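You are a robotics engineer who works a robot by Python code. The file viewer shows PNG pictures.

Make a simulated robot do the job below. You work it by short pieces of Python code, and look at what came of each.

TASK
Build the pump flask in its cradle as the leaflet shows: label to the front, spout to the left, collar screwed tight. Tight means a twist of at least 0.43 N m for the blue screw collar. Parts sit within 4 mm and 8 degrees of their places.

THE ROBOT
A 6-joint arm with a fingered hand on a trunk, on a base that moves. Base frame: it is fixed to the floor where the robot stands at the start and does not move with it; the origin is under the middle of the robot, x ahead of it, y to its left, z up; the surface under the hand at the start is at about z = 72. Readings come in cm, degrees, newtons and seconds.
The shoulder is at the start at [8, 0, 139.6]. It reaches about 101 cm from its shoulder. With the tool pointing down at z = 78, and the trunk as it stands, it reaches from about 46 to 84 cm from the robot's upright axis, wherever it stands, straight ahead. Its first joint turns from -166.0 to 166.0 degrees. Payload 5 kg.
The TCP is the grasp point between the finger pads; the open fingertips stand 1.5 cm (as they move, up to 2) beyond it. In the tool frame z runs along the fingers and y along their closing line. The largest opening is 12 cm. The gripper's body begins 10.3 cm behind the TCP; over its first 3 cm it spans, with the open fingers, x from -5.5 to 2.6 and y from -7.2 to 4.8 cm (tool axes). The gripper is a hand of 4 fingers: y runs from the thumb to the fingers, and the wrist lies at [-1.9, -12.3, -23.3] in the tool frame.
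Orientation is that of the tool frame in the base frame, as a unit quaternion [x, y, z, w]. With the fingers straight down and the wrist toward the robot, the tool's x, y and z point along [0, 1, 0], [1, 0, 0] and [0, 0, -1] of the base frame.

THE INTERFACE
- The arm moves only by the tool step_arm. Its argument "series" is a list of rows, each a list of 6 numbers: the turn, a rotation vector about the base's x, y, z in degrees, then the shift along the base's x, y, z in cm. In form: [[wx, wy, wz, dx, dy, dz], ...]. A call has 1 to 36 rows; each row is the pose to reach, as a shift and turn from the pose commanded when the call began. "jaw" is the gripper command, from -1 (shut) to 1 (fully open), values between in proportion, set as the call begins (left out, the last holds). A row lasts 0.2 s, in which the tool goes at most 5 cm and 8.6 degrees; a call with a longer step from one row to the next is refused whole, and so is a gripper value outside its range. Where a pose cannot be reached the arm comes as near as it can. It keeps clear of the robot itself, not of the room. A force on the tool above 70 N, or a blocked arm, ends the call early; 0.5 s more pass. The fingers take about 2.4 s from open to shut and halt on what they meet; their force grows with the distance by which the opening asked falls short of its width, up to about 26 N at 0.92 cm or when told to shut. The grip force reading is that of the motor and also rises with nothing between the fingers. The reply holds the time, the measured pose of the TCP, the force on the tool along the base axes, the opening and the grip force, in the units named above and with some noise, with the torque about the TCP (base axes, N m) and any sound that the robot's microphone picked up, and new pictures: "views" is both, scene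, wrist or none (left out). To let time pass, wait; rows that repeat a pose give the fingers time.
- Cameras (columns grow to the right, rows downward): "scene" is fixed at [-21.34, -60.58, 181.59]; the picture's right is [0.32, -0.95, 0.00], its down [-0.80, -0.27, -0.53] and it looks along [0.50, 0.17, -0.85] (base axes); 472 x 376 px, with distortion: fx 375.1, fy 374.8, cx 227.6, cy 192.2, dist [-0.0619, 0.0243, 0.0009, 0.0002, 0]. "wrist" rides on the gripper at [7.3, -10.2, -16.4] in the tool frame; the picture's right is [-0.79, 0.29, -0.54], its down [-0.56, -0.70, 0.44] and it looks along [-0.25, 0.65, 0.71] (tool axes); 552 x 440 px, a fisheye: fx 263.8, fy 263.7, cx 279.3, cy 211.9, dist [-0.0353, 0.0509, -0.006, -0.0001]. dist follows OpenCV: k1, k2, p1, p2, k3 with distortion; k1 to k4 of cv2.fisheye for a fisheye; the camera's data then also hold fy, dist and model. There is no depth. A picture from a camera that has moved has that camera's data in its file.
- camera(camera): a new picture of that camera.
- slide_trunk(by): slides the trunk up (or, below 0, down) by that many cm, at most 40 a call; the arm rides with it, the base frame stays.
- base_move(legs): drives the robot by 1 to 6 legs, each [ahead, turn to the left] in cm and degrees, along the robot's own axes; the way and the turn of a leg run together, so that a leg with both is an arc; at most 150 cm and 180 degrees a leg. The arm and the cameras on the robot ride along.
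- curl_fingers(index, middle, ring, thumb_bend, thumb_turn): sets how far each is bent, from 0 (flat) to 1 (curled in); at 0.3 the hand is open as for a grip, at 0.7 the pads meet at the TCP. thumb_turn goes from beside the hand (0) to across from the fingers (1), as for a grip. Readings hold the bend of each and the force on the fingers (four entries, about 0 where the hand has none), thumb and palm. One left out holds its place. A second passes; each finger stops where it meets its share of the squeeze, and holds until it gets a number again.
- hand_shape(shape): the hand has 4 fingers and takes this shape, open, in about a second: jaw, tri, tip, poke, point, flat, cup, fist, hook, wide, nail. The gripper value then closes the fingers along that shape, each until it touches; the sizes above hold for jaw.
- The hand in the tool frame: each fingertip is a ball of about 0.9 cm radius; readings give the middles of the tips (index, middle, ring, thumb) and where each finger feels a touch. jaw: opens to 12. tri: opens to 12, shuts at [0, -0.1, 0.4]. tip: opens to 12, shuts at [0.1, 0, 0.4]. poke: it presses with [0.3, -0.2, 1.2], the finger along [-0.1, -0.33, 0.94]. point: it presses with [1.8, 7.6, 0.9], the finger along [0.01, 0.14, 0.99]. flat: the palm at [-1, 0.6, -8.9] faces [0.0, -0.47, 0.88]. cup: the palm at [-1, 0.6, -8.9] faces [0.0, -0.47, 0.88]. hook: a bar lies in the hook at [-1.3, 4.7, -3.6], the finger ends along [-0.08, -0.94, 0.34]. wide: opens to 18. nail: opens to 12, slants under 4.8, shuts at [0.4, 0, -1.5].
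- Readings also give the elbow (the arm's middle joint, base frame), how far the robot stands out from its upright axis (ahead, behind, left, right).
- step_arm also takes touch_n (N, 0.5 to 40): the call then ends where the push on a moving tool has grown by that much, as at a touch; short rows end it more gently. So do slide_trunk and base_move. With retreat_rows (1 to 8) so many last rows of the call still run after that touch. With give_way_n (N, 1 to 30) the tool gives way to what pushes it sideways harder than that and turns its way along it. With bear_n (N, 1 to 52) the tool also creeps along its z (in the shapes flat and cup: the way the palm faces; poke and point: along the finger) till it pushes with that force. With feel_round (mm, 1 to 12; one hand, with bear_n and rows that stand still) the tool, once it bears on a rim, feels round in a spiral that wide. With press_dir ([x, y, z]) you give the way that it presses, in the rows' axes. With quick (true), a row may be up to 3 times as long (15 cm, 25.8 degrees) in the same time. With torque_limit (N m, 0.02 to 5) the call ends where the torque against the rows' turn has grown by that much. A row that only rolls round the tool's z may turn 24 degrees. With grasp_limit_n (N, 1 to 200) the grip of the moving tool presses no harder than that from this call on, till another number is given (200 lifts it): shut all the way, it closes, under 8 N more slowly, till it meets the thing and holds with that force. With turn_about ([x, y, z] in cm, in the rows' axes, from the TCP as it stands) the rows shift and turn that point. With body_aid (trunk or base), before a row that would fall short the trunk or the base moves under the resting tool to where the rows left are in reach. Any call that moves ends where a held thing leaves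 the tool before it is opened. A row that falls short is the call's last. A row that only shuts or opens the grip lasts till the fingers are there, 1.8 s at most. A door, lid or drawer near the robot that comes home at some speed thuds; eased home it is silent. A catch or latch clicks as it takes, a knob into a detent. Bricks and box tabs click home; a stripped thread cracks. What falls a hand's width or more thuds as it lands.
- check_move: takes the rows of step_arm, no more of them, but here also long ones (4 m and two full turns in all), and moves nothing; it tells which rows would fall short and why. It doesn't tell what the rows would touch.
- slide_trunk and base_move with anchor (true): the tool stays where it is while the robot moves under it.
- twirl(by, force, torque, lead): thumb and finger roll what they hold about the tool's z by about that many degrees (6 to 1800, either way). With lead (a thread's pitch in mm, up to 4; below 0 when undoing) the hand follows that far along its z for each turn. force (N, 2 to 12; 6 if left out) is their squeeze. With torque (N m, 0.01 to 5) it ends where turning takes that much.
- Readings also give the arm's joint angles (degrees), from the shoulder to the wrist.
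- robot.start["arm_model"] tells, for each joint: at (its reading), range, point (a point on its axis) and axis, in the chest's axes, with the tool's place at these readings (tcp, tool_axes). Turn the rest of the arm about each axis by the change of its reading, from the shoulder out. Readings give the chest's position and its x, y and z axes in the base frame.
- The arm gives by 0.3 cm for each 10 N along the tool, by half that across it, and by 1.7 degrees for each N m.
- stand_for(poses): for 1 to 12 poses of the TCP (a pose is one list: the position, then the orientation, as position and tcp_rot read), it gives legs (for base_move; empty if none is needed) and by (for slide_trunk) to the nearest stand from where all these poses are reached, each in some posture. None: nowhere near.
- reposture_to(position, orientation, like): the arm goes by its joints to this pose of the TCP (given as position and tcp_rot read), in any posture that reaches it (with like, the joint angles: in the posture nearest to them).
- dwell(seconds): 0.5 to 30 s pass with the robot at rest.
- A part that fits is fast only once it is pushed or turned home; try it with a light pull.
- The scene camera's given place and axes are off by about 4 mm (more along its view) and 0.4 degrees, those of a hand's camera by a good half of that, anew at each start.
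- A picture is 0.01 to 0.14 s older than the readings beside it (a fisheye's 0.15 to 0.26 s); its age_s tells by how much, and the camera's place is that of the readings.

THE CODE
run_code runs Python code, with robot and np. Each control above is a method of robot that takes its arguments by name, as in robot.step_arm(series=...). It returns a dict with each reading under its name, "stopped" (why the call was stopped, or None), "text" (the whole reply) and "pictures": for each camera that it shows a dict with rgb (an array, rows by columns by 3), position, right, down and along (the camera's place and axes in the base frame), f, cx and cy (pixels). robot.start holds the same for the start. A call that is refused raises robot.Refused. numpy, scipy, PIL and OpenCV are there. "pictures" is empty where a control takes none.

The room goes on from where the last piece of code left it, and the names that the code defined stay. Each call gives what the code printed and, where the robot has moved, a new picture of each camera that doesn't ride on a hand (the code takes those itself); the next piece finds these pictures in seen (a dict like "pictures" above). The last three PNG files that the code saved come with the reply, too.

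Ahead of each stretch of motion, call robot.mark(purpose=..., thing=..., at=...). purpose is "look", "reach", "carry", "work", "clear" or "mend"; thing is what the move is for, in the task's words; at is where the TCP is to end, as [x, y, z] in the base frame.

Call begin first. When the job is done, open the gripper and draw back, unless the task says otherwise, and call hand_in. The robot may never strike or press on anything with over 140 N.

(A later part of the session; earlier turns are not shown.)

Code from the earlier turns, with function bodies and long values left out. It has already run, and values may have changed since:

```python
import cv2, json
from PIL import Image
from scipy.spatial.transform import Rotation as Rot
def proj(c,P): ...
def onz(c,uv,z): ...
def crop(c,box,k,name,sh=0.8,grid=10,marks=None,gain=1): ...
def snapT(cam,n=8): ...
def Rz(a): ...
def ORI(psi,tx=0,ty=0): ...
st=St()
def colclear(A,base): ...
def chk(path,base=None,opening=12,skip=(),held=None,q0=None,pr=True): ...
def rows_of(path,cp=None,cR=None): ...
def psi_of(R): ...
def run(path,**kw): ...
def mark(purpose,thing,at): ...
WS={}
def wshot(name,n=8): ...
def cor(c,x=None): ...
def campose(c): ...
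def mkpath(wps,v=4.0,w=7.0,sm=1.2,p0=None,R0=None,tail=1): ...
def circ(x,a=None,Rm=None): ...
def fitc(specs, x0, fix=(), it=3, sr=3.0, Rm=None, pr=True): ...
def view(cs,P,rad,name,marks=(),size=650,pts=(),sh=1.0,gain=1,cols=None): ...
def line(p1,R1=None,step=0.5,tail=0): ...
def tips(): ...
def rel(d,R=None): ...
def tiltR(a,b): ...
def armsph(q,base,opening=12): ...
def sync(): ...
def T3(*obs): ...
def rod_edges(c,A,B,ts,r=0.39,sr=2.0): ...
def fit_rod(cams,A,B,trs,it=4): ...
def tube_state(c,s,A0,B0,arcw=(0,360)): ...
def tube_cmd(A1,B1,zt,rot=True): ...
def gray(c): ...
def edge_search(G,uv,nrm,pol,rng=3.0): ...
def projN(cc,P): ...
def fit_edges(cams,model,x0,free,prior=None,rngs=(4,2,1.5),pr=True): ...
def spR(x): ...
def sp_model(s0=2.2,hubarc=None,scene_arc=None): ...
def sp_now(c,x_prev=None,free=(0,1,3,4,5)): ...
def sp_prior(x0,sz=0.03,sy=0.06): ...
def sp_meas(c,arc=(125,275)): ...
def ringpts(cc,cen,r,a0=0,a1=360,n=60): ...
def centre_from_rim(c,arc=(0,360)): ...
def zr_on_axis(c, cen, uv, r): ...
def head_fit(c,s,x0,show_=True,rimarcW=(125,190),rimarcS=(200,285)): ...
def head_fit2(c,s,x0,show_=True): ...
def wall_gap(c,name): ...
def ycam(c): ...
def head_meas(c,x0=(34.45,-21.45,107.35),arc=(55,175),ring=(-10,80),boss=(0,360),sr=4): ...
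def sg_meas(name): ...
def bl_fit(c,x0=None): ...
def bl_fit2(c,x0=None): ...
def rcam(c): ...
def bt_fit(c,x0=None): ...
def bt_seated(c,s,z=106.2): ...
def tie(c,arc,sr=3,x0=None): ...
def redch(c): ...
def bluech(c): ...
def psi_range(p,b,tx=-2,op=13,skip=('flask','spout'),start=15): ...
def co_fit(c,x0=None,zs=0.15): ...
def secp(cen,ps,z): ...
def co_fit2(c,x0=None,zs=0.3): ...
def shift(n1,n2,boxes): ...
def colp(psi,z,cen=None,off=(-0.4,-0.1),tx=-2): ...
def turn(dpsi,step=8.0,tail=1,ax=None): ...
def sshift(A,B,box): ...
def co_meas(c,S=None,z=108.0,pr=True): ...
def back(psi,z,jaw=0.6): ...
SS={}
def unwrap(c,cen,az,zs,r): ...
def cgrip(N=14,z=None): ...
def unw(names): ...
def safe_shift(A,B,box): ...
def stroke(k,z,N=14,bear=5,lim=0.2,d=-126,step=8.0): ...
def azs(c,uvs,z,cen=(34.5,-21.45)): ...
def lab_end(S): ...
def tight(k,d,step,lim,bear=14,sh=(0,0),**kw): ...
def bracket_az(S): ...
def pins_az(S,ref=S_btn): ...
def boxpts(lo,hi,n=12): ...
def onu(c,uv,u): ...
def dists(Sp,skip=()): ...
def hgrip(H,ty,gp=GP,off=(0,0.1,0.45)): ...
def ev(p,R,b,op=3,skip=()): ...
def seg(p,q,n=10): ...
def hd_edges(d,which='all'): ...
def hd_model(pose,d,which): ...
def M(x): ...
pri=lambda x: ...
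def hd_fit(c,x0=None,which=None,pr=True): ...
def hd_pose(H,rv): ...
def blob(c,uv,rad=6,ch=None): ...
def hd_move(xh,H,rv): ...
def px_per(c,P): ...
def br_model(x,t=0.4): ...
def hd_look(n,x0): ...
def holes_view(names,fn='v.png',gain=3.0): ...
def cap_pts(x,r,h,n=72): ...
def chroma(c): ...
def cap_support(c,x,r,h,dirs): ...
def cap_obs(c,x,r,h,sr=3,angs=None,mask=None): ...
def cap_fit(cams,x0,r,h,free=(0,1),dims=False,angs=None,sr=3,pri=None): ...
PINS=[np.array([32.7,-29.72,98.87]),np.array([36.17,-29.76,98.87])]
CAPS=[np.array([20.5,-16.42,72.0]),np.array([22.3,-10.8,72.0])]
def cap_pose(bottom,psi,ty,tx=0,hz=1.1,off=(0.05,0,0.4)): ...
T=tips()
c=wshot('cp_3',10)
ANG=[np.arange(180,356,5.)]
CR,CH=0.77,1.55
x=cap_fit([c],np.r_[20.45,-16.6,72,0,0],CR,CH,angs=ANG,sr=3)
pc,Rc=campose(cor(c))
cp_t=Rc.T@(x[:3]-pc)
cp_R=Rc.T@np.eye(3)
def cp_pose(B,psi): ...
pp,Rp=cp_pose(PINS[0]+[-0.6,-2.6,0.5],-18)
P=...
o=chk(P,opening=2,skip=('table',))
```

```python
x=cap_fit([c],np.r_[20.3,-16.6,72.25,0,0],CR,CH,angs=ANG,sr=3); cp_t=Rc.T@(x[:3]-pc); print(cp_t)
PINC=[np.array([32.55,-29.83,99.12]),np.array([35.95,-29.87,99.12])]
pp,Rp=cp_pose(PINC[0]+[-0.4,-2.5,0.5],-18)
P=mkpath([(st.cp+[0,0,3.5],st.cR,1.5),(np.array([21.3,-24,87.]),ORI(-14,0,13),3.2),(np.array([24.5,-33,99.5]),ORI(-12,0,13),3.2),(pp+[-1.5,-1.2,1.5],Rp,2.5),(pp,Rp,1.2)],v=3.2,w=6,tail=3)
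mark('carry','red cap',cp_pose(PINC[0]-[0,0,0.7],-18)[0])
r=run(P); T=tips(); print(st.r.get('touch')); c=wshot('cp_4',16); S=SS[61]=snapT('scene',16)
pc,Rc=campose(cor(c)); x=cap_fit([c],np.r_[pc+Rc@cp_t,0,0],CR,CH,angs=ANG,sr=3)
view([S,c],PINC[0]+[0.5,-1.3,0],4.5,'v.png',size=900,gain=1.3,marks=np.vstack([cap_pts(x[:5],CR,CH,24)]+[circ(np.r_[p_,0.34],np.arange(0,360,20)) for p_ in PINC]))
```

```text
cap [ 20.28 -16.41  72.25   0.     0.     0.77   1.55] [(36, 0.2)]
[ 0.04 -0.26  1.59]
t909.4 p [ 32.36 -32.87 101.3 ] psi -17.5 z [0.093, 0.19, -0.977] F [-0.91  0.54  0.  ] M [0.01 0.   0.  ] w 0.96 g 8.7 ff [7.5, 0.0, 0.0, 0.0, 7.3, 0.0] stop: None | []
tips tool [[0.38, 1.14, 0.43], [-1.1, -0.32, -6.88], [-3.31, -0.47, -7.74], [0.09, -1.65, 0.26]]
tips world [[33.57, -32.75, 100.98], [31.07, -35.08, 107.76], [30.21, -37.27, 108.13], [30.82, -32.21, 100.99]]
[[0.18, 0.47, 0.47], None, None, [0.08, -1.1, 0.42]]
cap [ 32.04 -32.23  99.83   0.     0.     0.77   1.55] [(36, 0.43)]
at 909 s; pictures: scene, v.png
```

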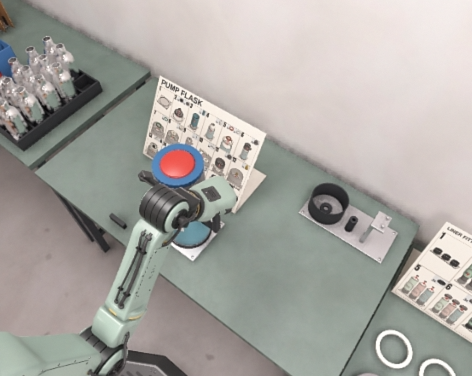

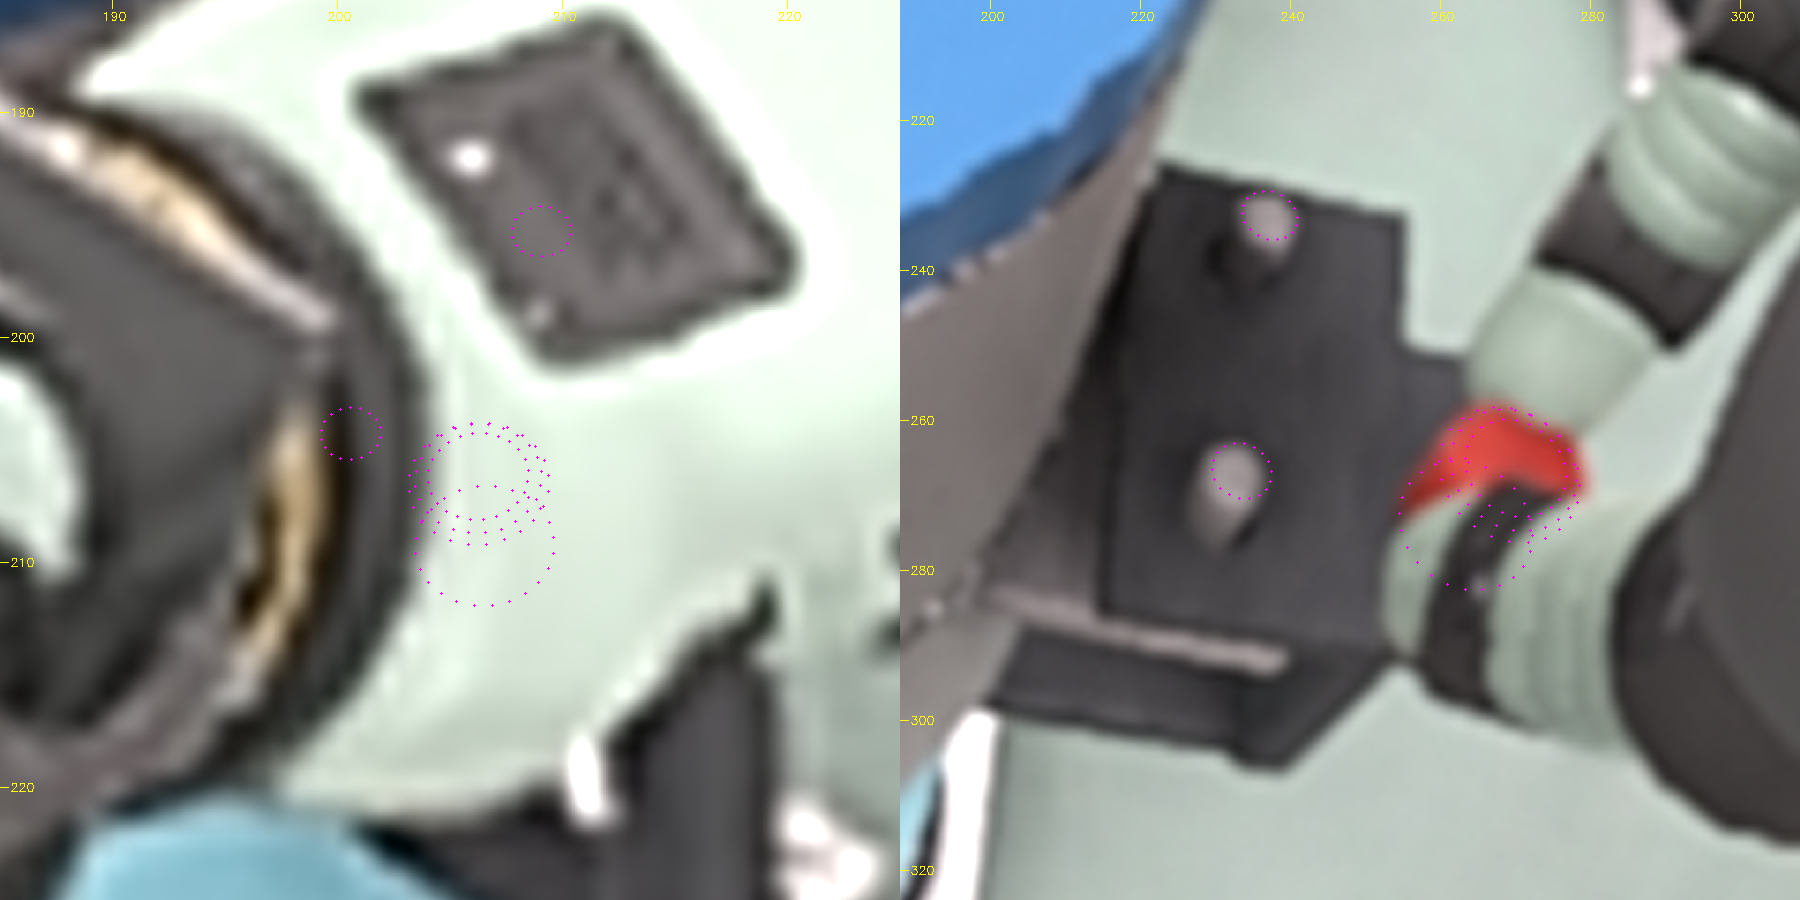

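```python
def hcrop(names,box=(246,244,296,294),k=16,fn='v.png',gain=1.3,marks=None):
    ims=[crop(cor(WS[n]),box,k,None,sh=0.8,gain=gain,grid=10,marks=() if marks is None else marks[i]) for i,n in enumerate(names)]
    Image.fromarray(np.hstack(ims)).save(fn)
hcrop(['cp_3','cp_4'])
x2=cap_fit([c],x[:5],CR,CH,free=(0,1,3,4),angs=[np.r_[np.arange(185,265,4.),np.arange(335,361,4.)]],sr=3,pri=lambda z:z[3:5]/15)
```

```text
cap [ 32.02 -32.2   99.83   4.87   4.47   0.77   1.55] [(27, 0.14)]
at 909 s; pictures: v.png
```

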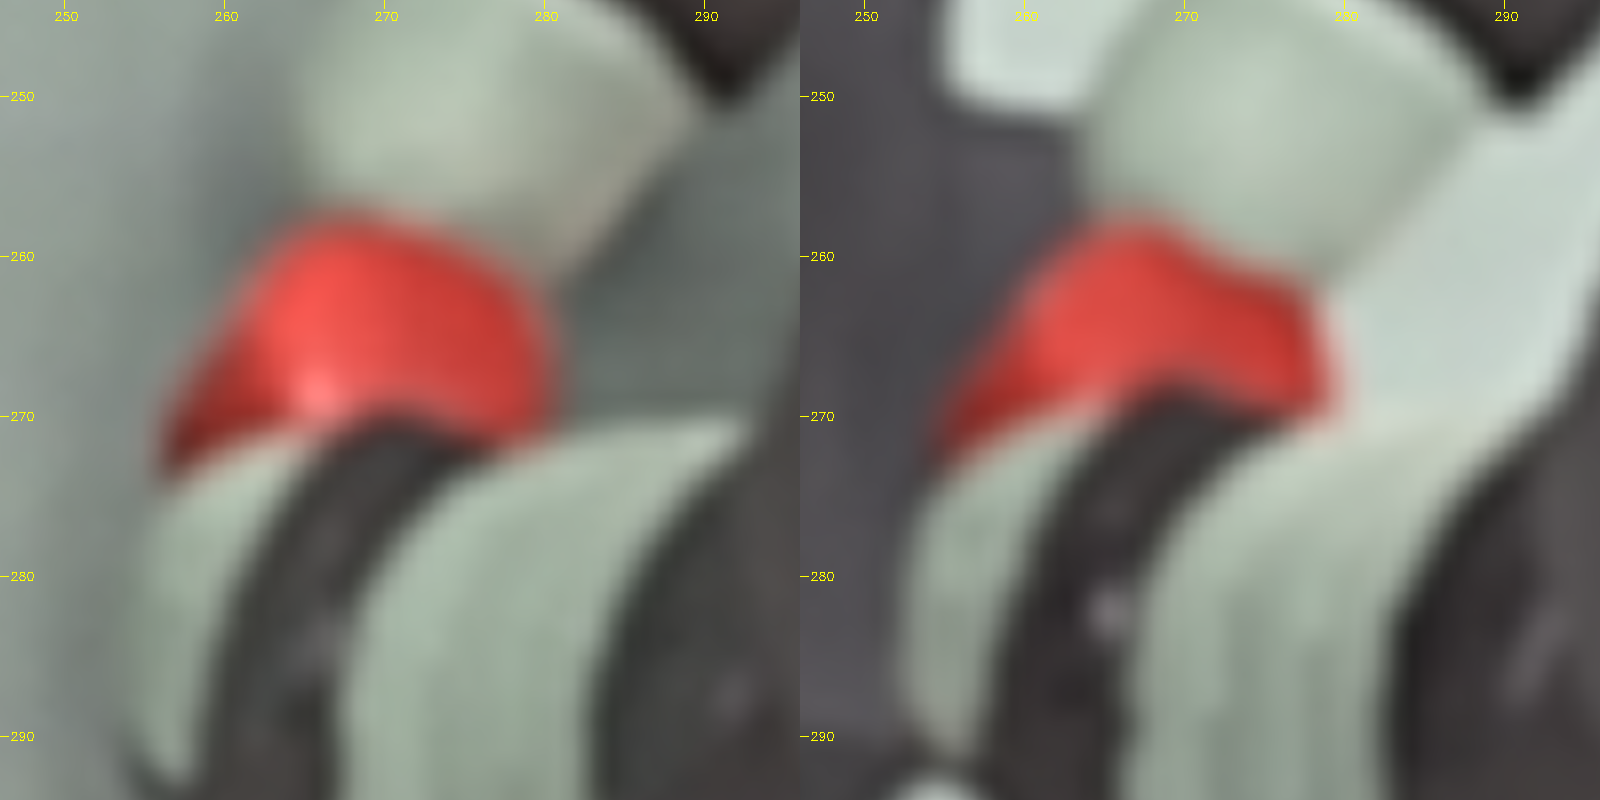

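```python
ANG2=[np.r_[np.arange(185,265,4.),np.arange(335,361,4.)]]
for n,z in(('cp_3',72.25),('cp_4',99.75)):
    c_=WS[n]; pc,Rc=campose(cor(c_)); b0=pc+Rc@cp_t; b0[2]=z
    xa=cap_fit([c_],np.r_[b0,0,0],CR,CH,angs=ANG2,sr=3); xb=cap_fit([c_],xa[:5],CR,CH,free=(0,1,3,4),angs=ANG2,sr=2,pri=lambda z:z[3:5]/15)
    print('  normal',tiltR(*xb[3:5])[:,2].round(3),'tool',(Rc.T@(xa[:3]-pc)).round(2),(Rc.T@(xb[:3]-pc)).round(2))
def pin_fit(c,P0,arc=(0,360),r=0.34,fix=(2,3)):
    return fitc([(c,'e-',arc,dict(step=12))],[*P0,r],fix=fix,sr=2.5)[0]
n_=pin_fit(c,onz(cor(c),np.array((232.3,267.2)),99.12),arc=(-100,110)); f_=pin_fit(c,onz(cor(c),np.array((237.2,233.0)),99.12),arc=(60,300))
print(onz(cor(c),np.array((232.3,267.2)),99.12),onz(cor(c),np.array((237.2,233.0)),99.12))
xh=hd_fit(c,x0=np.r_[34.2,-29.8,97.95,0.5,0,-0.8],which=['F']) if 0 else None
hcrop(['cp_4'],box=(212,222,292,296),k=13,marks=[np.vstack([circ(n_,np.arange(0,360,20)),circ(f_,np.arange(0,360,20)),cap_pts(xb[:5],CR,CH,24)])],gain=1.6)
```

```text
cap [ 20.3  -16.42  72.25   0.     0.     0.77   1.55] [(27, 0.16)]
cap [ 20.22 -16.39  72.25   1.43   4.16   0.77   1.55] [(27, 0.12)]
  normal [ 0.07 -0.03  1.  ] tool [ 0.04 -0.24  1.59] [ 0.04 -0.33  1.58]
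cap [ 32.13 -32.29  99.75   0.     0.     0.77   1.55] [(27, 0.25)]
cap [ 32.06 -32.23  99.75   5.11   4.76   0.77   1.55] [(27, 0.13)]
  normal [ 0.08 -0.09  0.99] tool [ 0.11 -0.26  1.69] [ 0.15 -0.35  1.69]
circle [32.473, -29.729, 99.12, 0.34] [(18, 0.12)]
circle [35.847, -29.856, 99.12, 0.34] [(20, 0.15)]
[ 32.48 -29.73  99.12] [ 35.91 -29.87  99.12]
at 909 s; pictures: v.png
```

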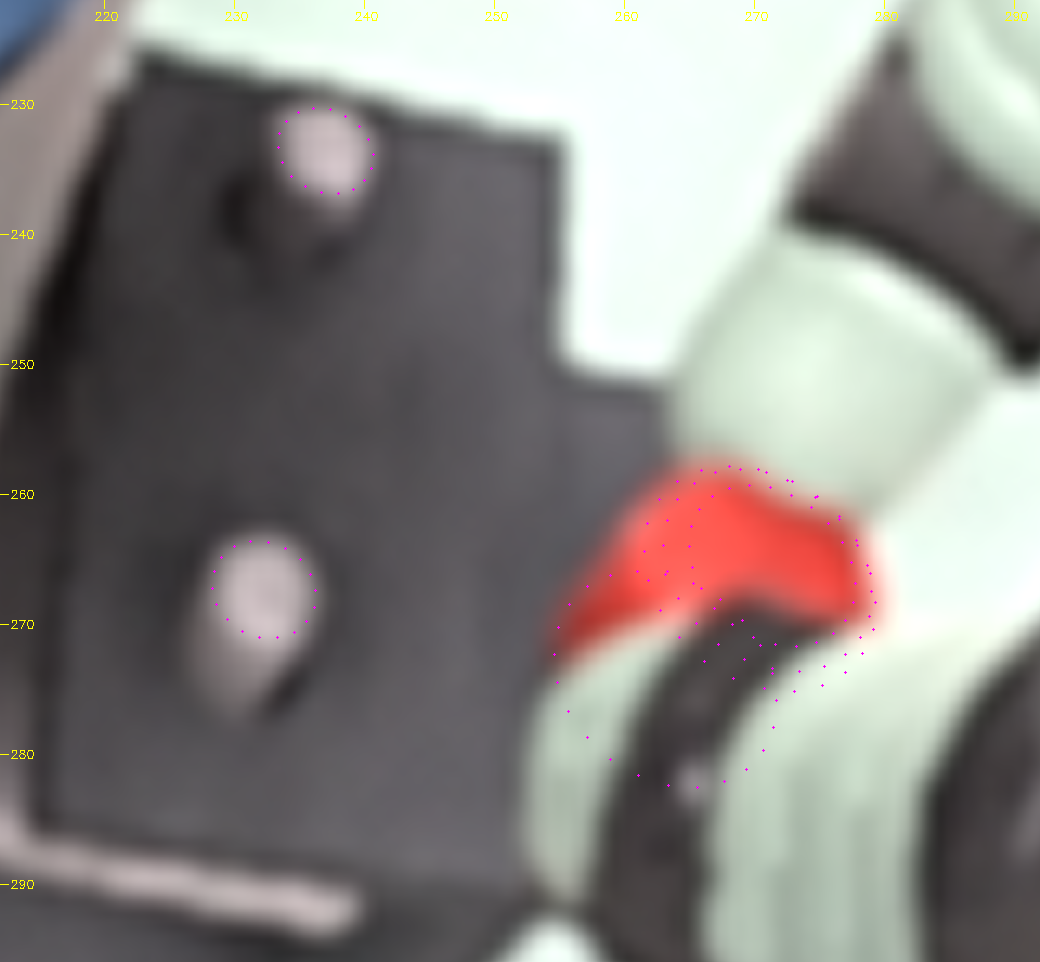

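```python
def cp_move(c,B,target,n=(0,0,1)):
    rv=np.cross(np.array(n)/np.linalg.norm(n),[0,0,1]); dR=Rot.from_rotvec(rv).as_matrix(); pc,Rc=campose(cor(c))
    return st.cp+(np.array(target)+dR@(pc-np.array(B))-pc),dR@st.cR
B=np.array([32.08,-32.25,99.75]); pc,Rc=campose(cor(c)); cp_t=Rc.T@(B-pc)
DPIN=np.array([3.39,-0.10,0])
p1,R1=cp_move(c,B,np.array([32.47,-29.73,99.12+0.25]),n=(0.02,-0.05,1)); print((p1-st.cp).round(2))
P=mkpath([(p1+[0,-0.5,0.15],R1,0.8),(p1,R1,0.4)],v=0.8,w=2,tail=2)
r=run(P,touch_n=2.5); print(st.r.get('touch'))
def cp_look(n,other=1,tgt=0):
    c=wshot(n,16); pc,Rc=campose(cor(c)); b0=pc+Rc@cp_t
    xa=cap_fit([c],np.r_[b0,0,0],CR,CH,angs=ANG2,sr=3); xb=cap_fit([c],xa[:5],CR,CH,free=(0,1,3,4),angs=ANG2,sr=2,pri=lambda z:z[3:5]/15)
    print('normal',tiltR(*xb[3:5])[:,2].round(3)); return c,xa,xb
c,xa,xb=cp_look('cp_5')
hcrop(['cp_5'],box=(236,222,306,300),k=13,marks=[np.vstack([circ(n_,np.arange(0,360,20)),circ(f_,np.arange(0,360,20)),cap_pts(xb[:5],CR,CH,24)])],gain=1.6)
```

```text
[ 0.36  2.6  -0.35]
t911.7 p [ 32.75 -30.1  100.84] psi -17.7 z [0.122, 0.143, -0.982] F [ 0.26  0.5  -0.2 ] M [-0.01  0.01  0.  ] w 0.9 g 3.3 ff [3.7, 0.1, 0.0, 0.0, 3.4, 0.0] stop: None | []
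[[0.25, 0.56, 0.49], None, None, [0.19, -0.95, 0.48]]
cap [ 32.75 -29.58  99.24   0.     0.     0.77   1.55] [(27, 0.29)]
cap [ 32.64 -29.49  99.24   7.72   7.54   0.77   1.55] [(27, 0.16)]
normal [ 0.13 -0.13  0.98]
at 912 s; pictures: scene, v.png
```

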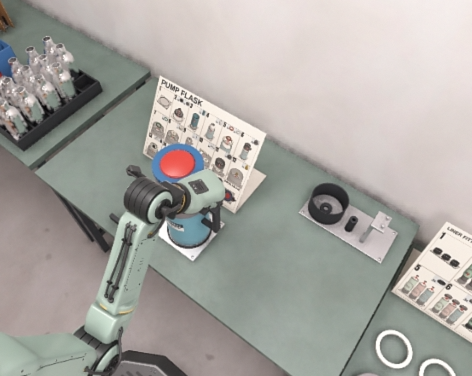

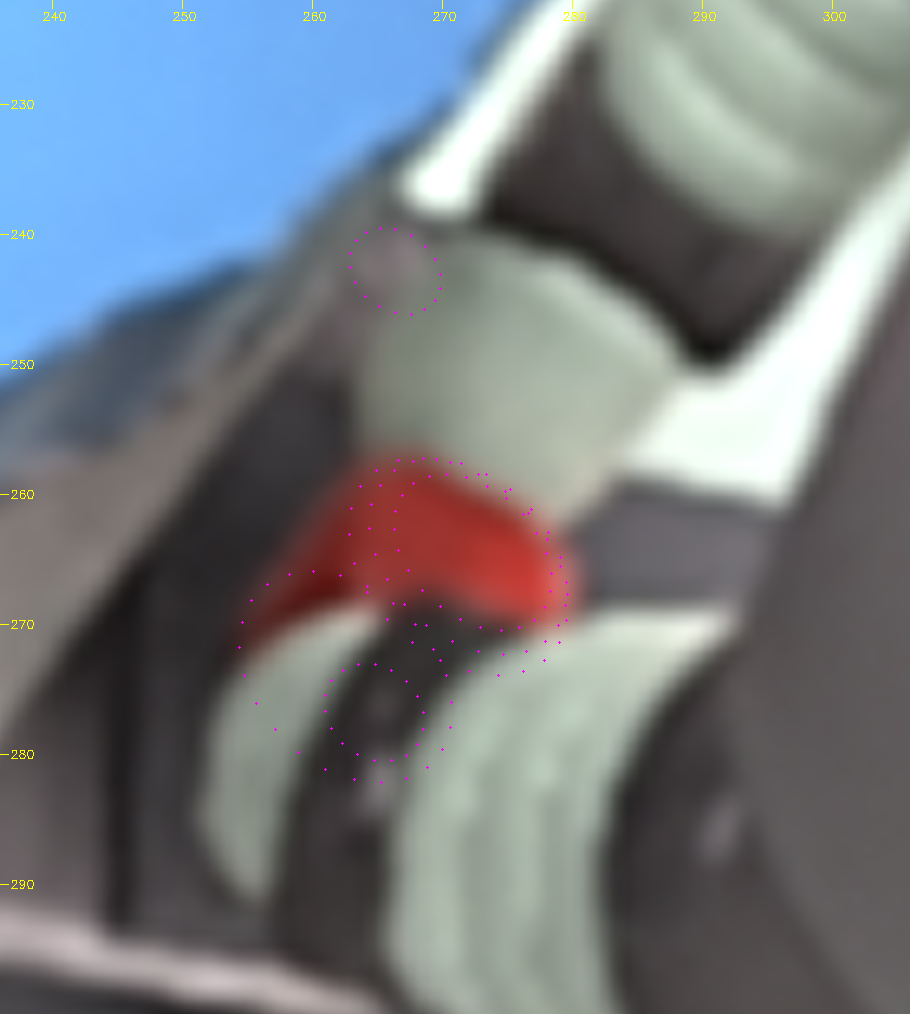

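```python
def rect(c,z,u0=30.5,u1=38,v0=-35,v1=-27.5,k=100,ch=None):
    U,V=np.meshgrid(np.arange(u1,u0,-1/k),np.arange(v1,v0,-1/k),indexing='ij'); uv=proj(cor(c),np.stack([U,V,U*0+z],-1).reshape(-1,3)).reshape(U.shape+(2,)).astype(np.float32)
    return cv2.remap(c['rgb'].astype(np.float32),uv[...,0],uv[...,1],cv2.INTER_CUBIC)
def rectview(names,z=97.93,fn='v.png',gain=1.8):
    ims=[]
    for n in names:
        I=np.clip(rect(WS[n],z)*gain,0,255).astype(np.uint8).copy()
        for u in range(31,38): cv2.line(I,(0,int((38-u)*100)),(749,int((38-u)*100)),(255,255,0),1); cv2.putText(I,str(u),(2,int((38-u)*100)-2),0,0.4,(255,255,0),1)
        for v in range(-34,-27): cv2.line(I,(int((-27.5-v)*100),0),(int((-27.5-v)*100),749),(255,255,0),1); cv2.putText(I,str(v),(int((-27.5-v)*100)+2,10),0,0.4,(255,255,0),1)
        ims.append(I)
    Image.fromarray(np.hstack(ims)).save(fn)
rectview(['cp_4','cp_5'])
```

```text
at 912 s; pictures: v.png
```

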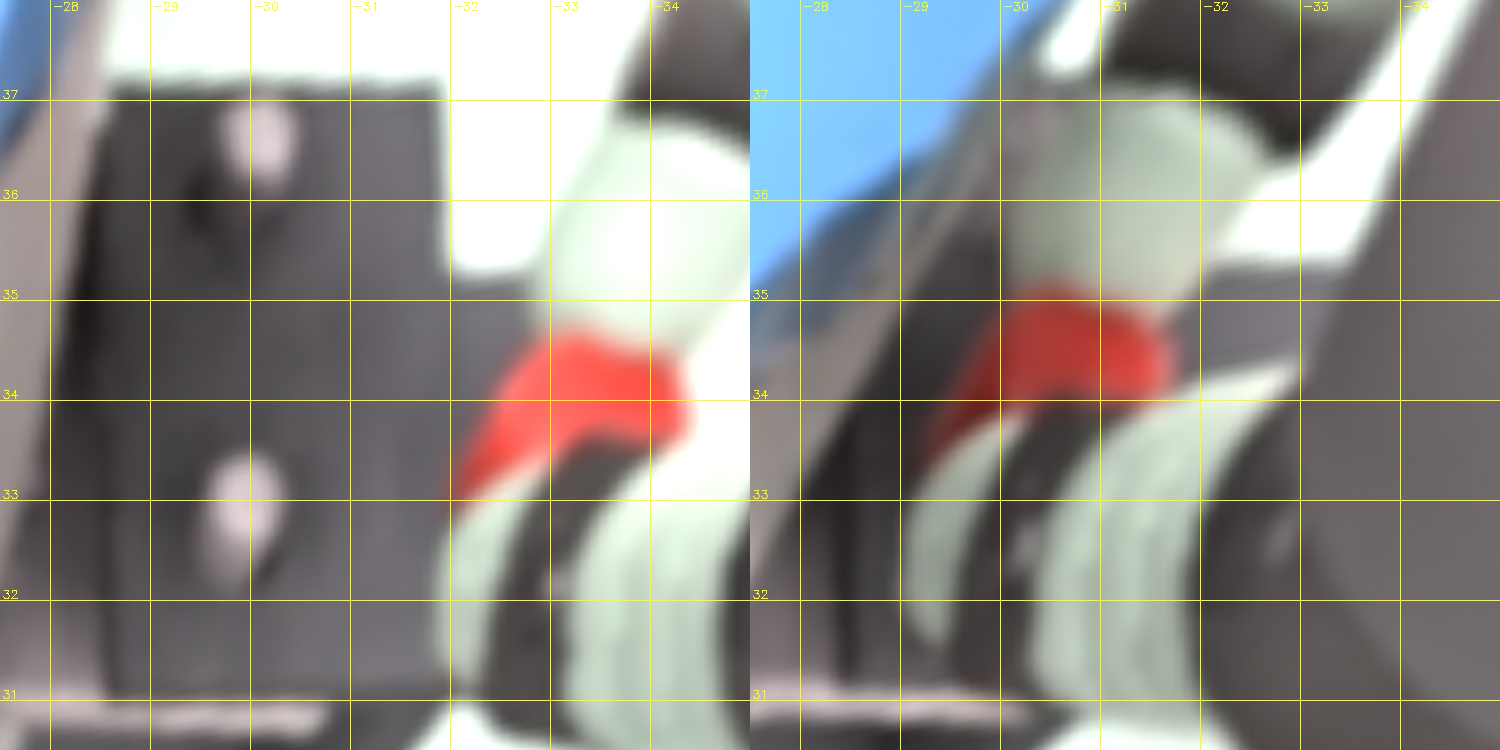

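```python
p0=st.p.copy()
r=run([rel([-0.1,-0.1,0]),rel([-0.1,-0.1,-0.1]),rel([-0.1,-0.1,-0.2]),rel([-0.1,-0.1,-0.3]),rel([-0.1,-0.1,-0.45]),rel([-0.1,-0.1,-0.6]),rel([-0.1,-0.1,-0.75]),rel([-0.1,-0.1,-0.9])],touch_n=2.2); print((st.p-p0).round(2),st.r.get('touch'),st.r['fingertips'])
c,xa,xb=cp_look('cp_6'); rectview(['cp_5','cp_6']); hcrop(['cp_5','cp_6'],fn='v2.png',gain=1.6)
```

```text
t913.6 p [ 32.64 -30.33 100.05] psi -17.7 z [0.122, 0.143, -0.982] F [-0.34  1.36  1.  ] M [ 0.02 -0.03  0.01] w 0.9 g 4.3 ff [4.0, 0.0, 0.0, 0.1, 3.5, 0.1] stop: None | []
[-0.12 -0.23 -0.79] [[0.21, 0.6, 0.57], None, None, [0.17, -1.04, 0.32]] [[0.36, 1.25, 0.46], [-1.09, -0.41, -6.61], [-3.25, -0.73, -7.5], [0.17, -1.67, 0.27]]
cap [ 32.54 -29.68  98.44   0.     0.     0.77   1.55] [(27, 0.59)]
cap [ 32.5  -29.53  98.44  13.63   4.77   0.77   1.55] [(27, 0.15)]
normal [ 0.08 -0.23  0.97]
at 914 s; pictures: scene, v.png, v2.png
```

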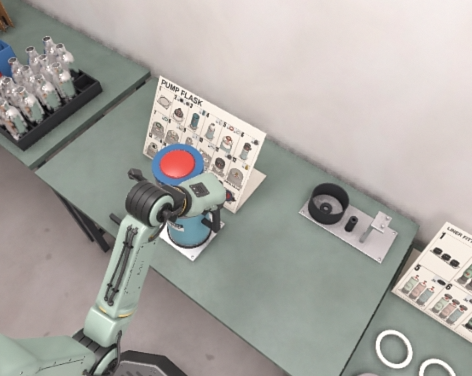

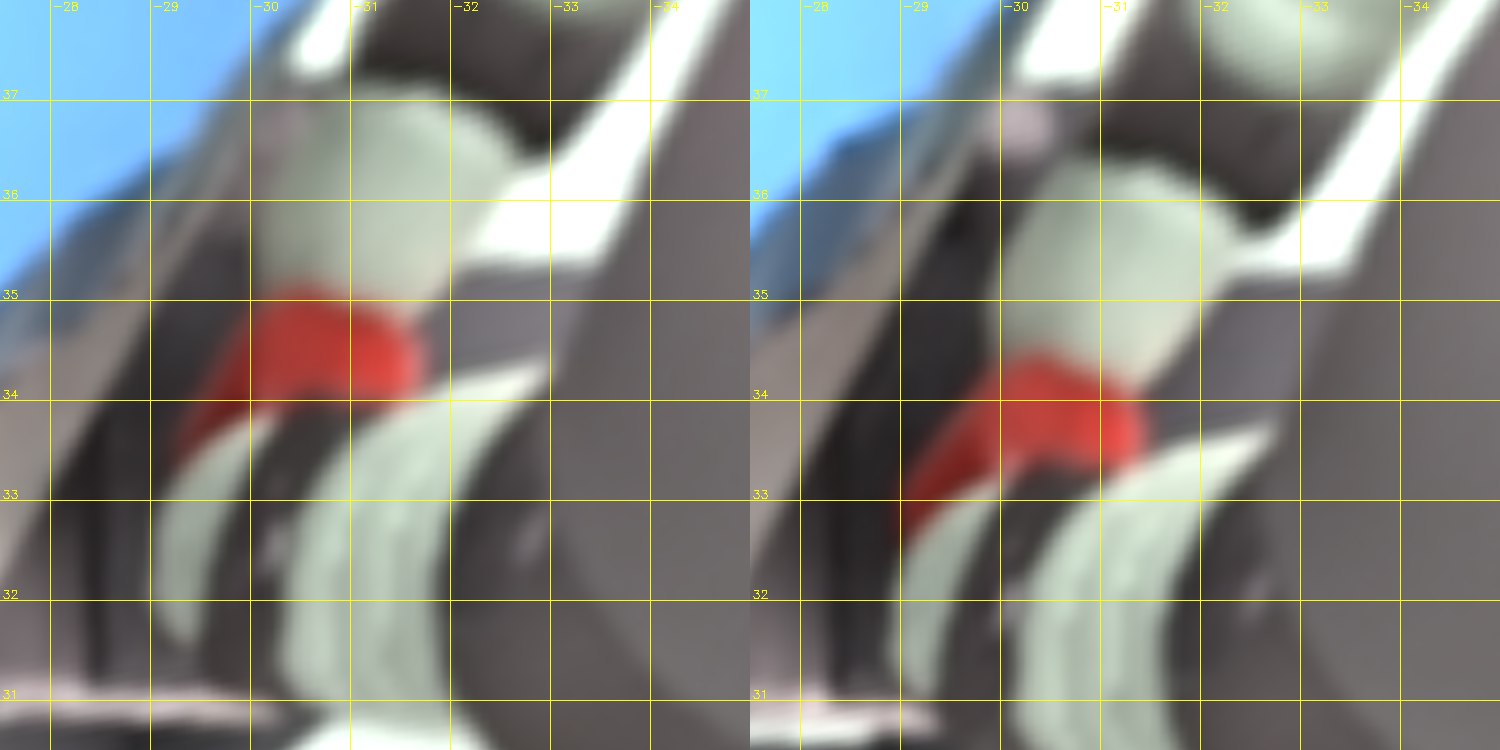

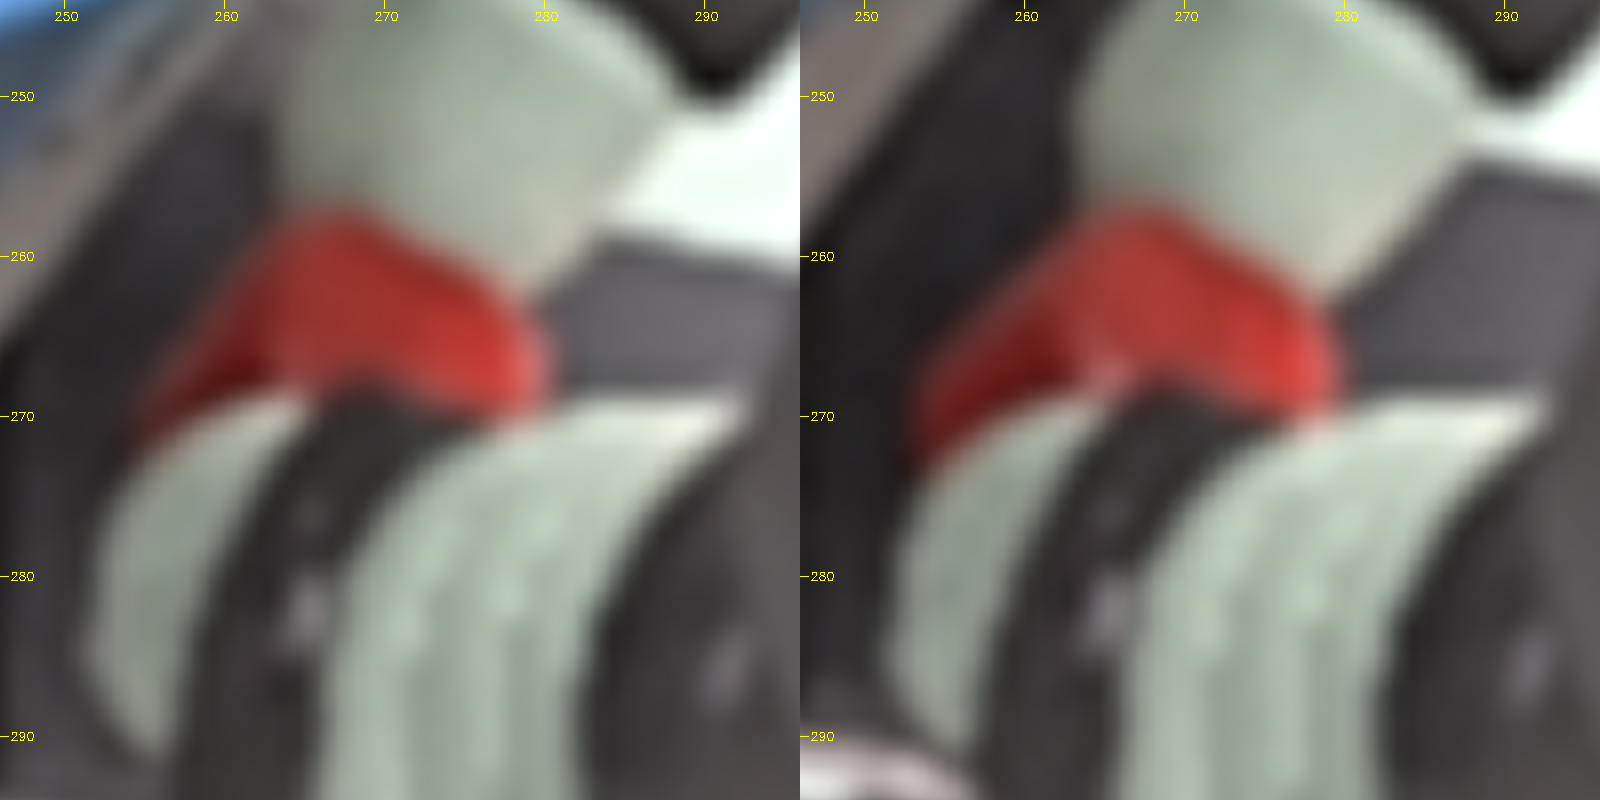

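```python
p0=st.p.copy()
r=run([rel([0.02,0.1,-0.03]),rel([0.03,0.2,-0.1]),rel([0.03,0.22,-0.22]),rel([0.03,0.22,-0.34]),rel([0.03,0.22,-0.46]),rel([0.03,0.22,-0.58]),rel([0.03,0.22,-0.7])],touch_n=4); print((st.p-p0).round(2),st.r.get('touch'),st.r['fingertips'],st.r.get('sound'))
if r['stopped']: sync()
c,xa,xb=cp_look('cp_7'); rectview(['cp_6','cp_7']); hcrop(['cp_6','cp_7'],fn='v2.png',gain=1.6)
```

```text
t915.7 p [ 32.65 -30.08  99.67] psi -17.7 z [0.122, 0.143, -0.982] F [ 1.17 -0.36  1.  ] M [ 0.01 -0.01 -0.02] w 1.01 g 9.1 ff [8.5, 0.0, 0.0, 0.0, 7.7, 0.0] stop: stopped in row 7: the force on the tool changed by as much as was asked; the commanded pose now lies on the row's line, as far along as the tool got | []
[ 0.01  0.25 -0.38] [[0.21, 0.62, 0.53], None, None, [0.1, -0.99, 0.17]] [[0.28, 1.12, 0.52], [-1.12, -0.31, -6.91], [-3.33, -0.53, -7.72], [0.02, -1.57, 0.29]] None
cap [ 32.71 -29.67  98.08   0.     0.     0.77   1.55] [(27, 0.39)]
cap [ 32.65 -29.59  98.08   7.86   4.07   0.77   1.55] [(27, 0.19)]
normal [ 0.07 -0.14  0.99]
at 916 s; pictures: scene, v.png, v2.png
```

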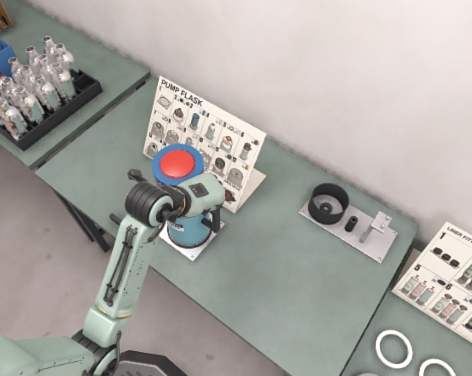

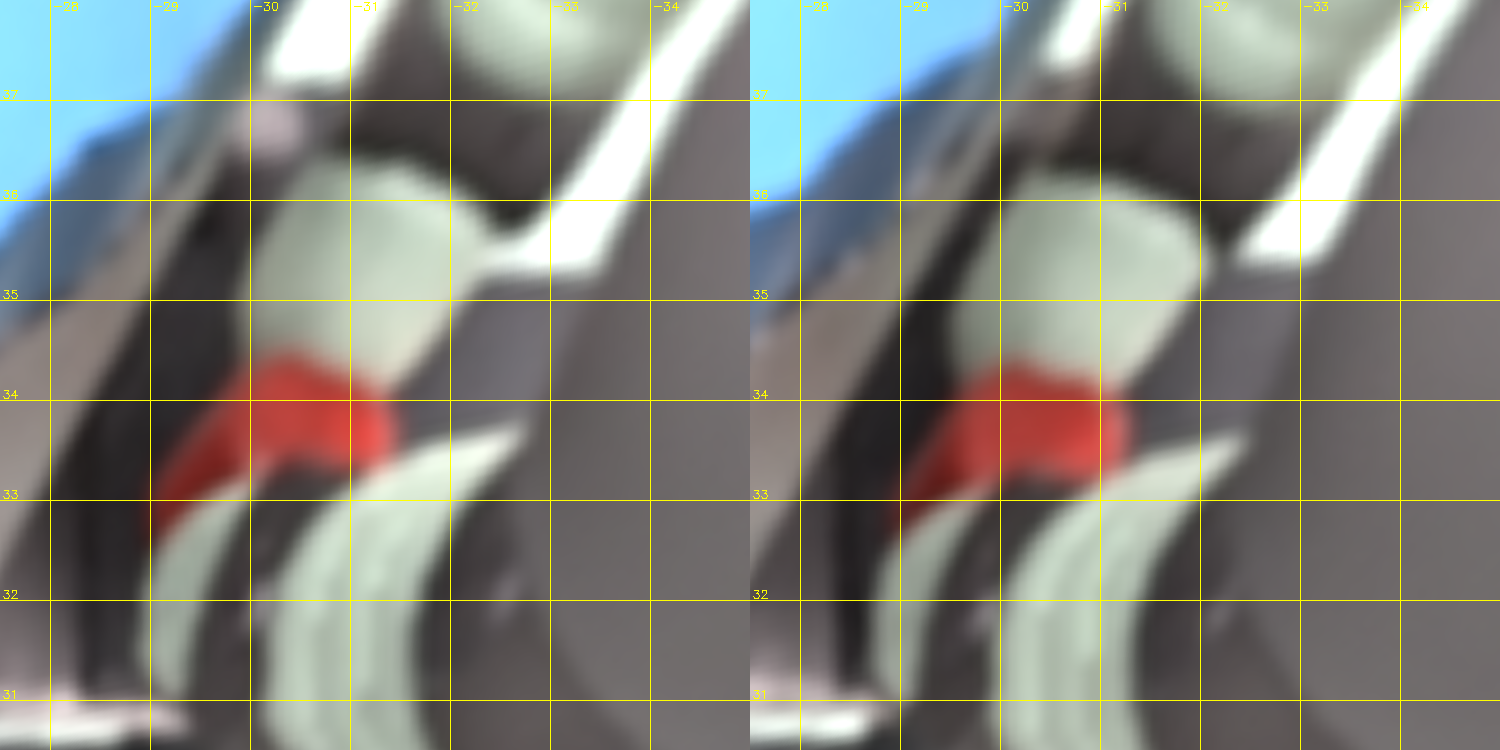

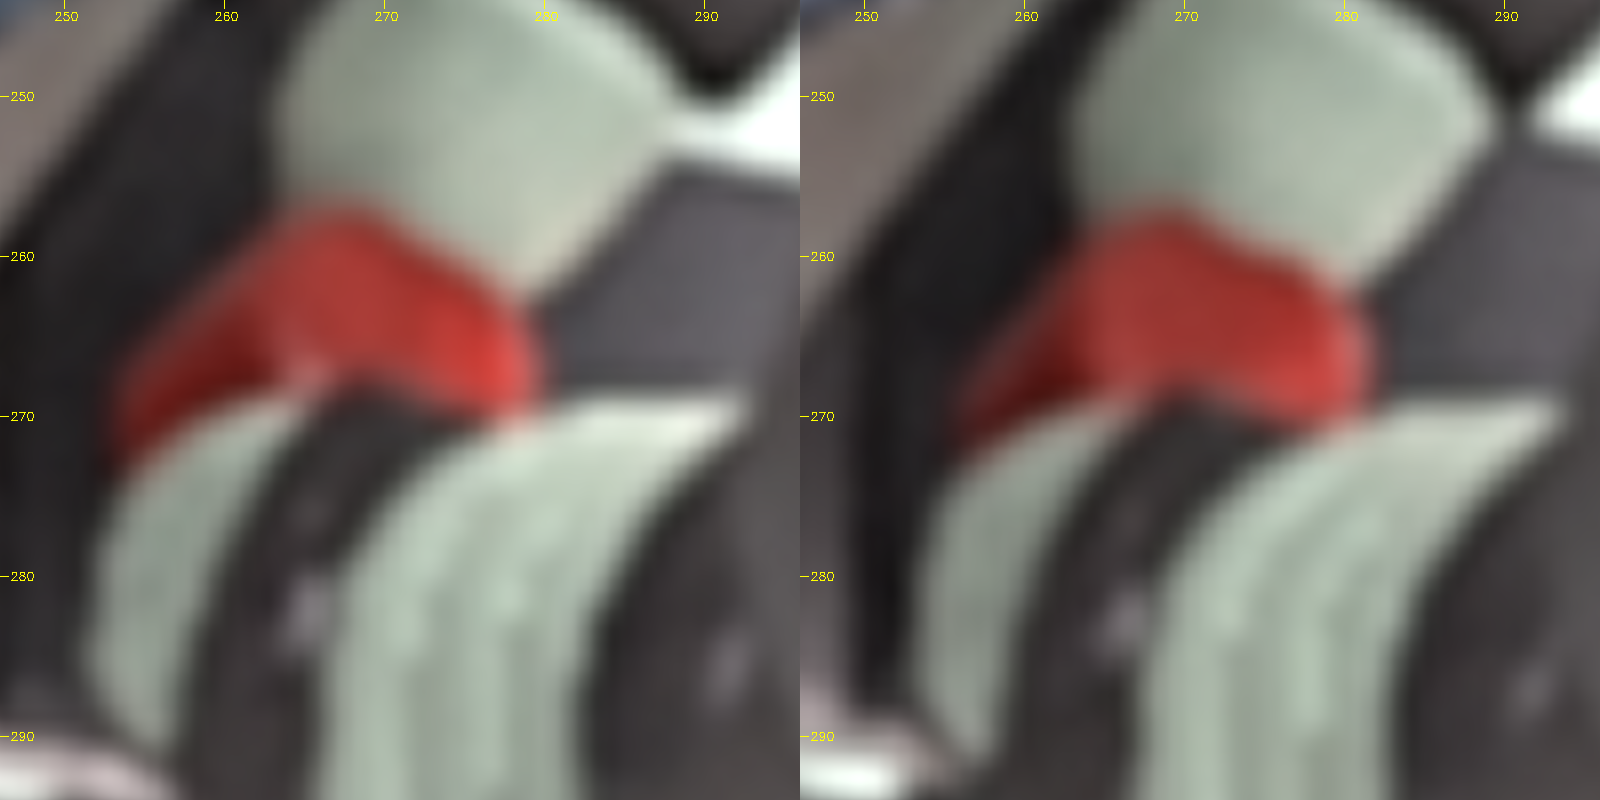

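```python
mark('work','red cap',st.p-[0,0,0.2]); p0=st.p.copy()
r=run([rel([0,0,0])]*7,bear_n=13,press_dir=[0,0,-1],jaw=-1,grasp_limit_n=15); print((st.p-p0).round(2),st.r.get('touch'),st.r['fingertips'],st.r.get('sound'),st.r.get('mean force')); print([l for l in r['text'].split('\n') if 'sound' in l or 'click' in l or 'snap' in l])
c,xa,xb=cp_look('cp_8'); rectview(['cp_7','cp_8']); hcrop(['cp_7','cp_8'],fn='v2.png',gain=1.6)
```

```text
t917.2 p [ 32.68 -30.25  99.27] psi -18.0 z [0.126, 0.144, -0.981] F [-0.57 -0.19 14.4 ] M [ 0.03  0.02 -0.02] w 0.91 g 15.2 ff [16.7, 0.0, 0.0, 0.0, 17.4, 0.0] stop: None | []
[ 0.02 -0.17 -0.4 ] [[0.14, 0.68, 0.46], None, None, [0.06, -1.03, 0.49]] [[0.27, 1.11, 0.58], [-1.22, -0.34, -6.99], [-3.33, -0.53, -7.72], [0.15, -1.54, 0.25]] None [-0.2, -0.93, 9.22]
[]
cap [ 32.9  -30.01  97.67   0.     0.     0.77   1.55] [(25, 0.53)]
cap [ 32.79 -29.85  97.67  12.24   8.13   0.77   1.55] [(27, 0.19)]
normal [ 0.14 -0.21  0.97]
at 917 s; pictures: scene, v.png, v2.png
```

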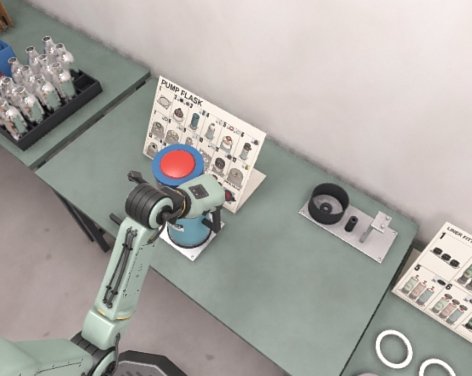

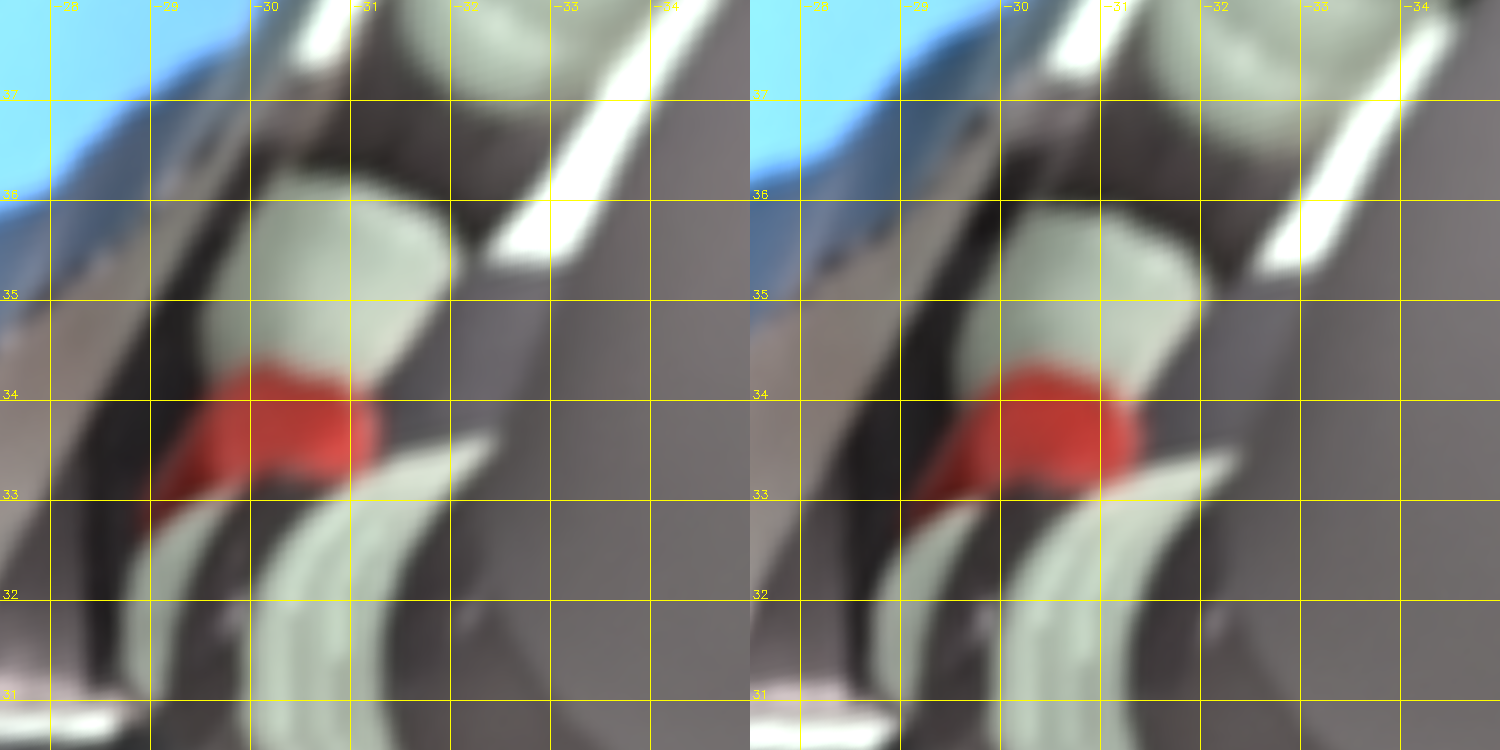

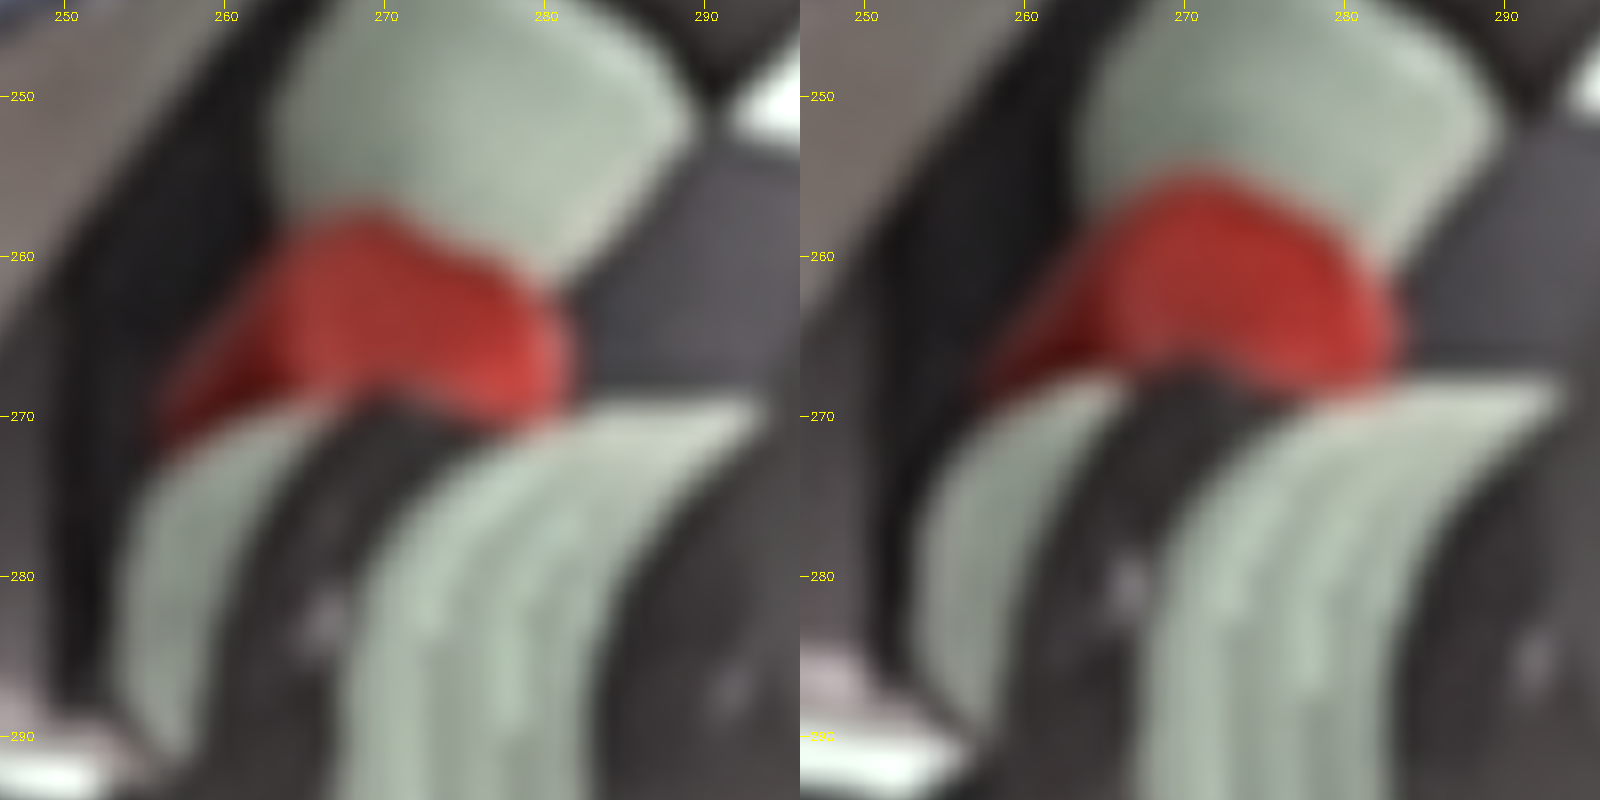

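```python
p0=st.p.copy()
r=run([rel([0,0.03,d]) for d in(0.2,0.4,0.52,0.62,0.72,0.8,0.8)],touch_n=18); print((st.p-p0).round(2),st.r.get('touch'),st.r.get('mean force'))
if r['stopped']: sync()
c,xa,xb=cp_look('cp_9'); rectview(['cp_8','cp_9']); hcrop(['cp_8','cp_9'],fn='v2.png',gain=1.6)
```

```text
t919.1 p [ 32.62 -30.    99.46] psi -17.8 z [0.123, 0.141, -0.982] F [ 1.22 -2.13  0.5 ] M [-0.01  0.02 -0.01] w 1.02 g 10.9 ff [6.9, 0.1, 0.1, 0.0, 5.7, 0.0] stop: None | []
[-0.06  0.25  0.19] [[0.22, 0.58, 0.41], None, None, [0.08, -1.05, 0.29]] None
cap [ 32.68 -29.7   97.84   0.     0.     0.77   1.55] [(27, 0.42)]
cap [ 32.6  -29.6   97.84   9.53   6.21   0.77   1.55] [(27, 0.15)]
normal [ 0.11 -0.17  0.98]
at 919 s; pictures: scene, v.png, v2.png
```

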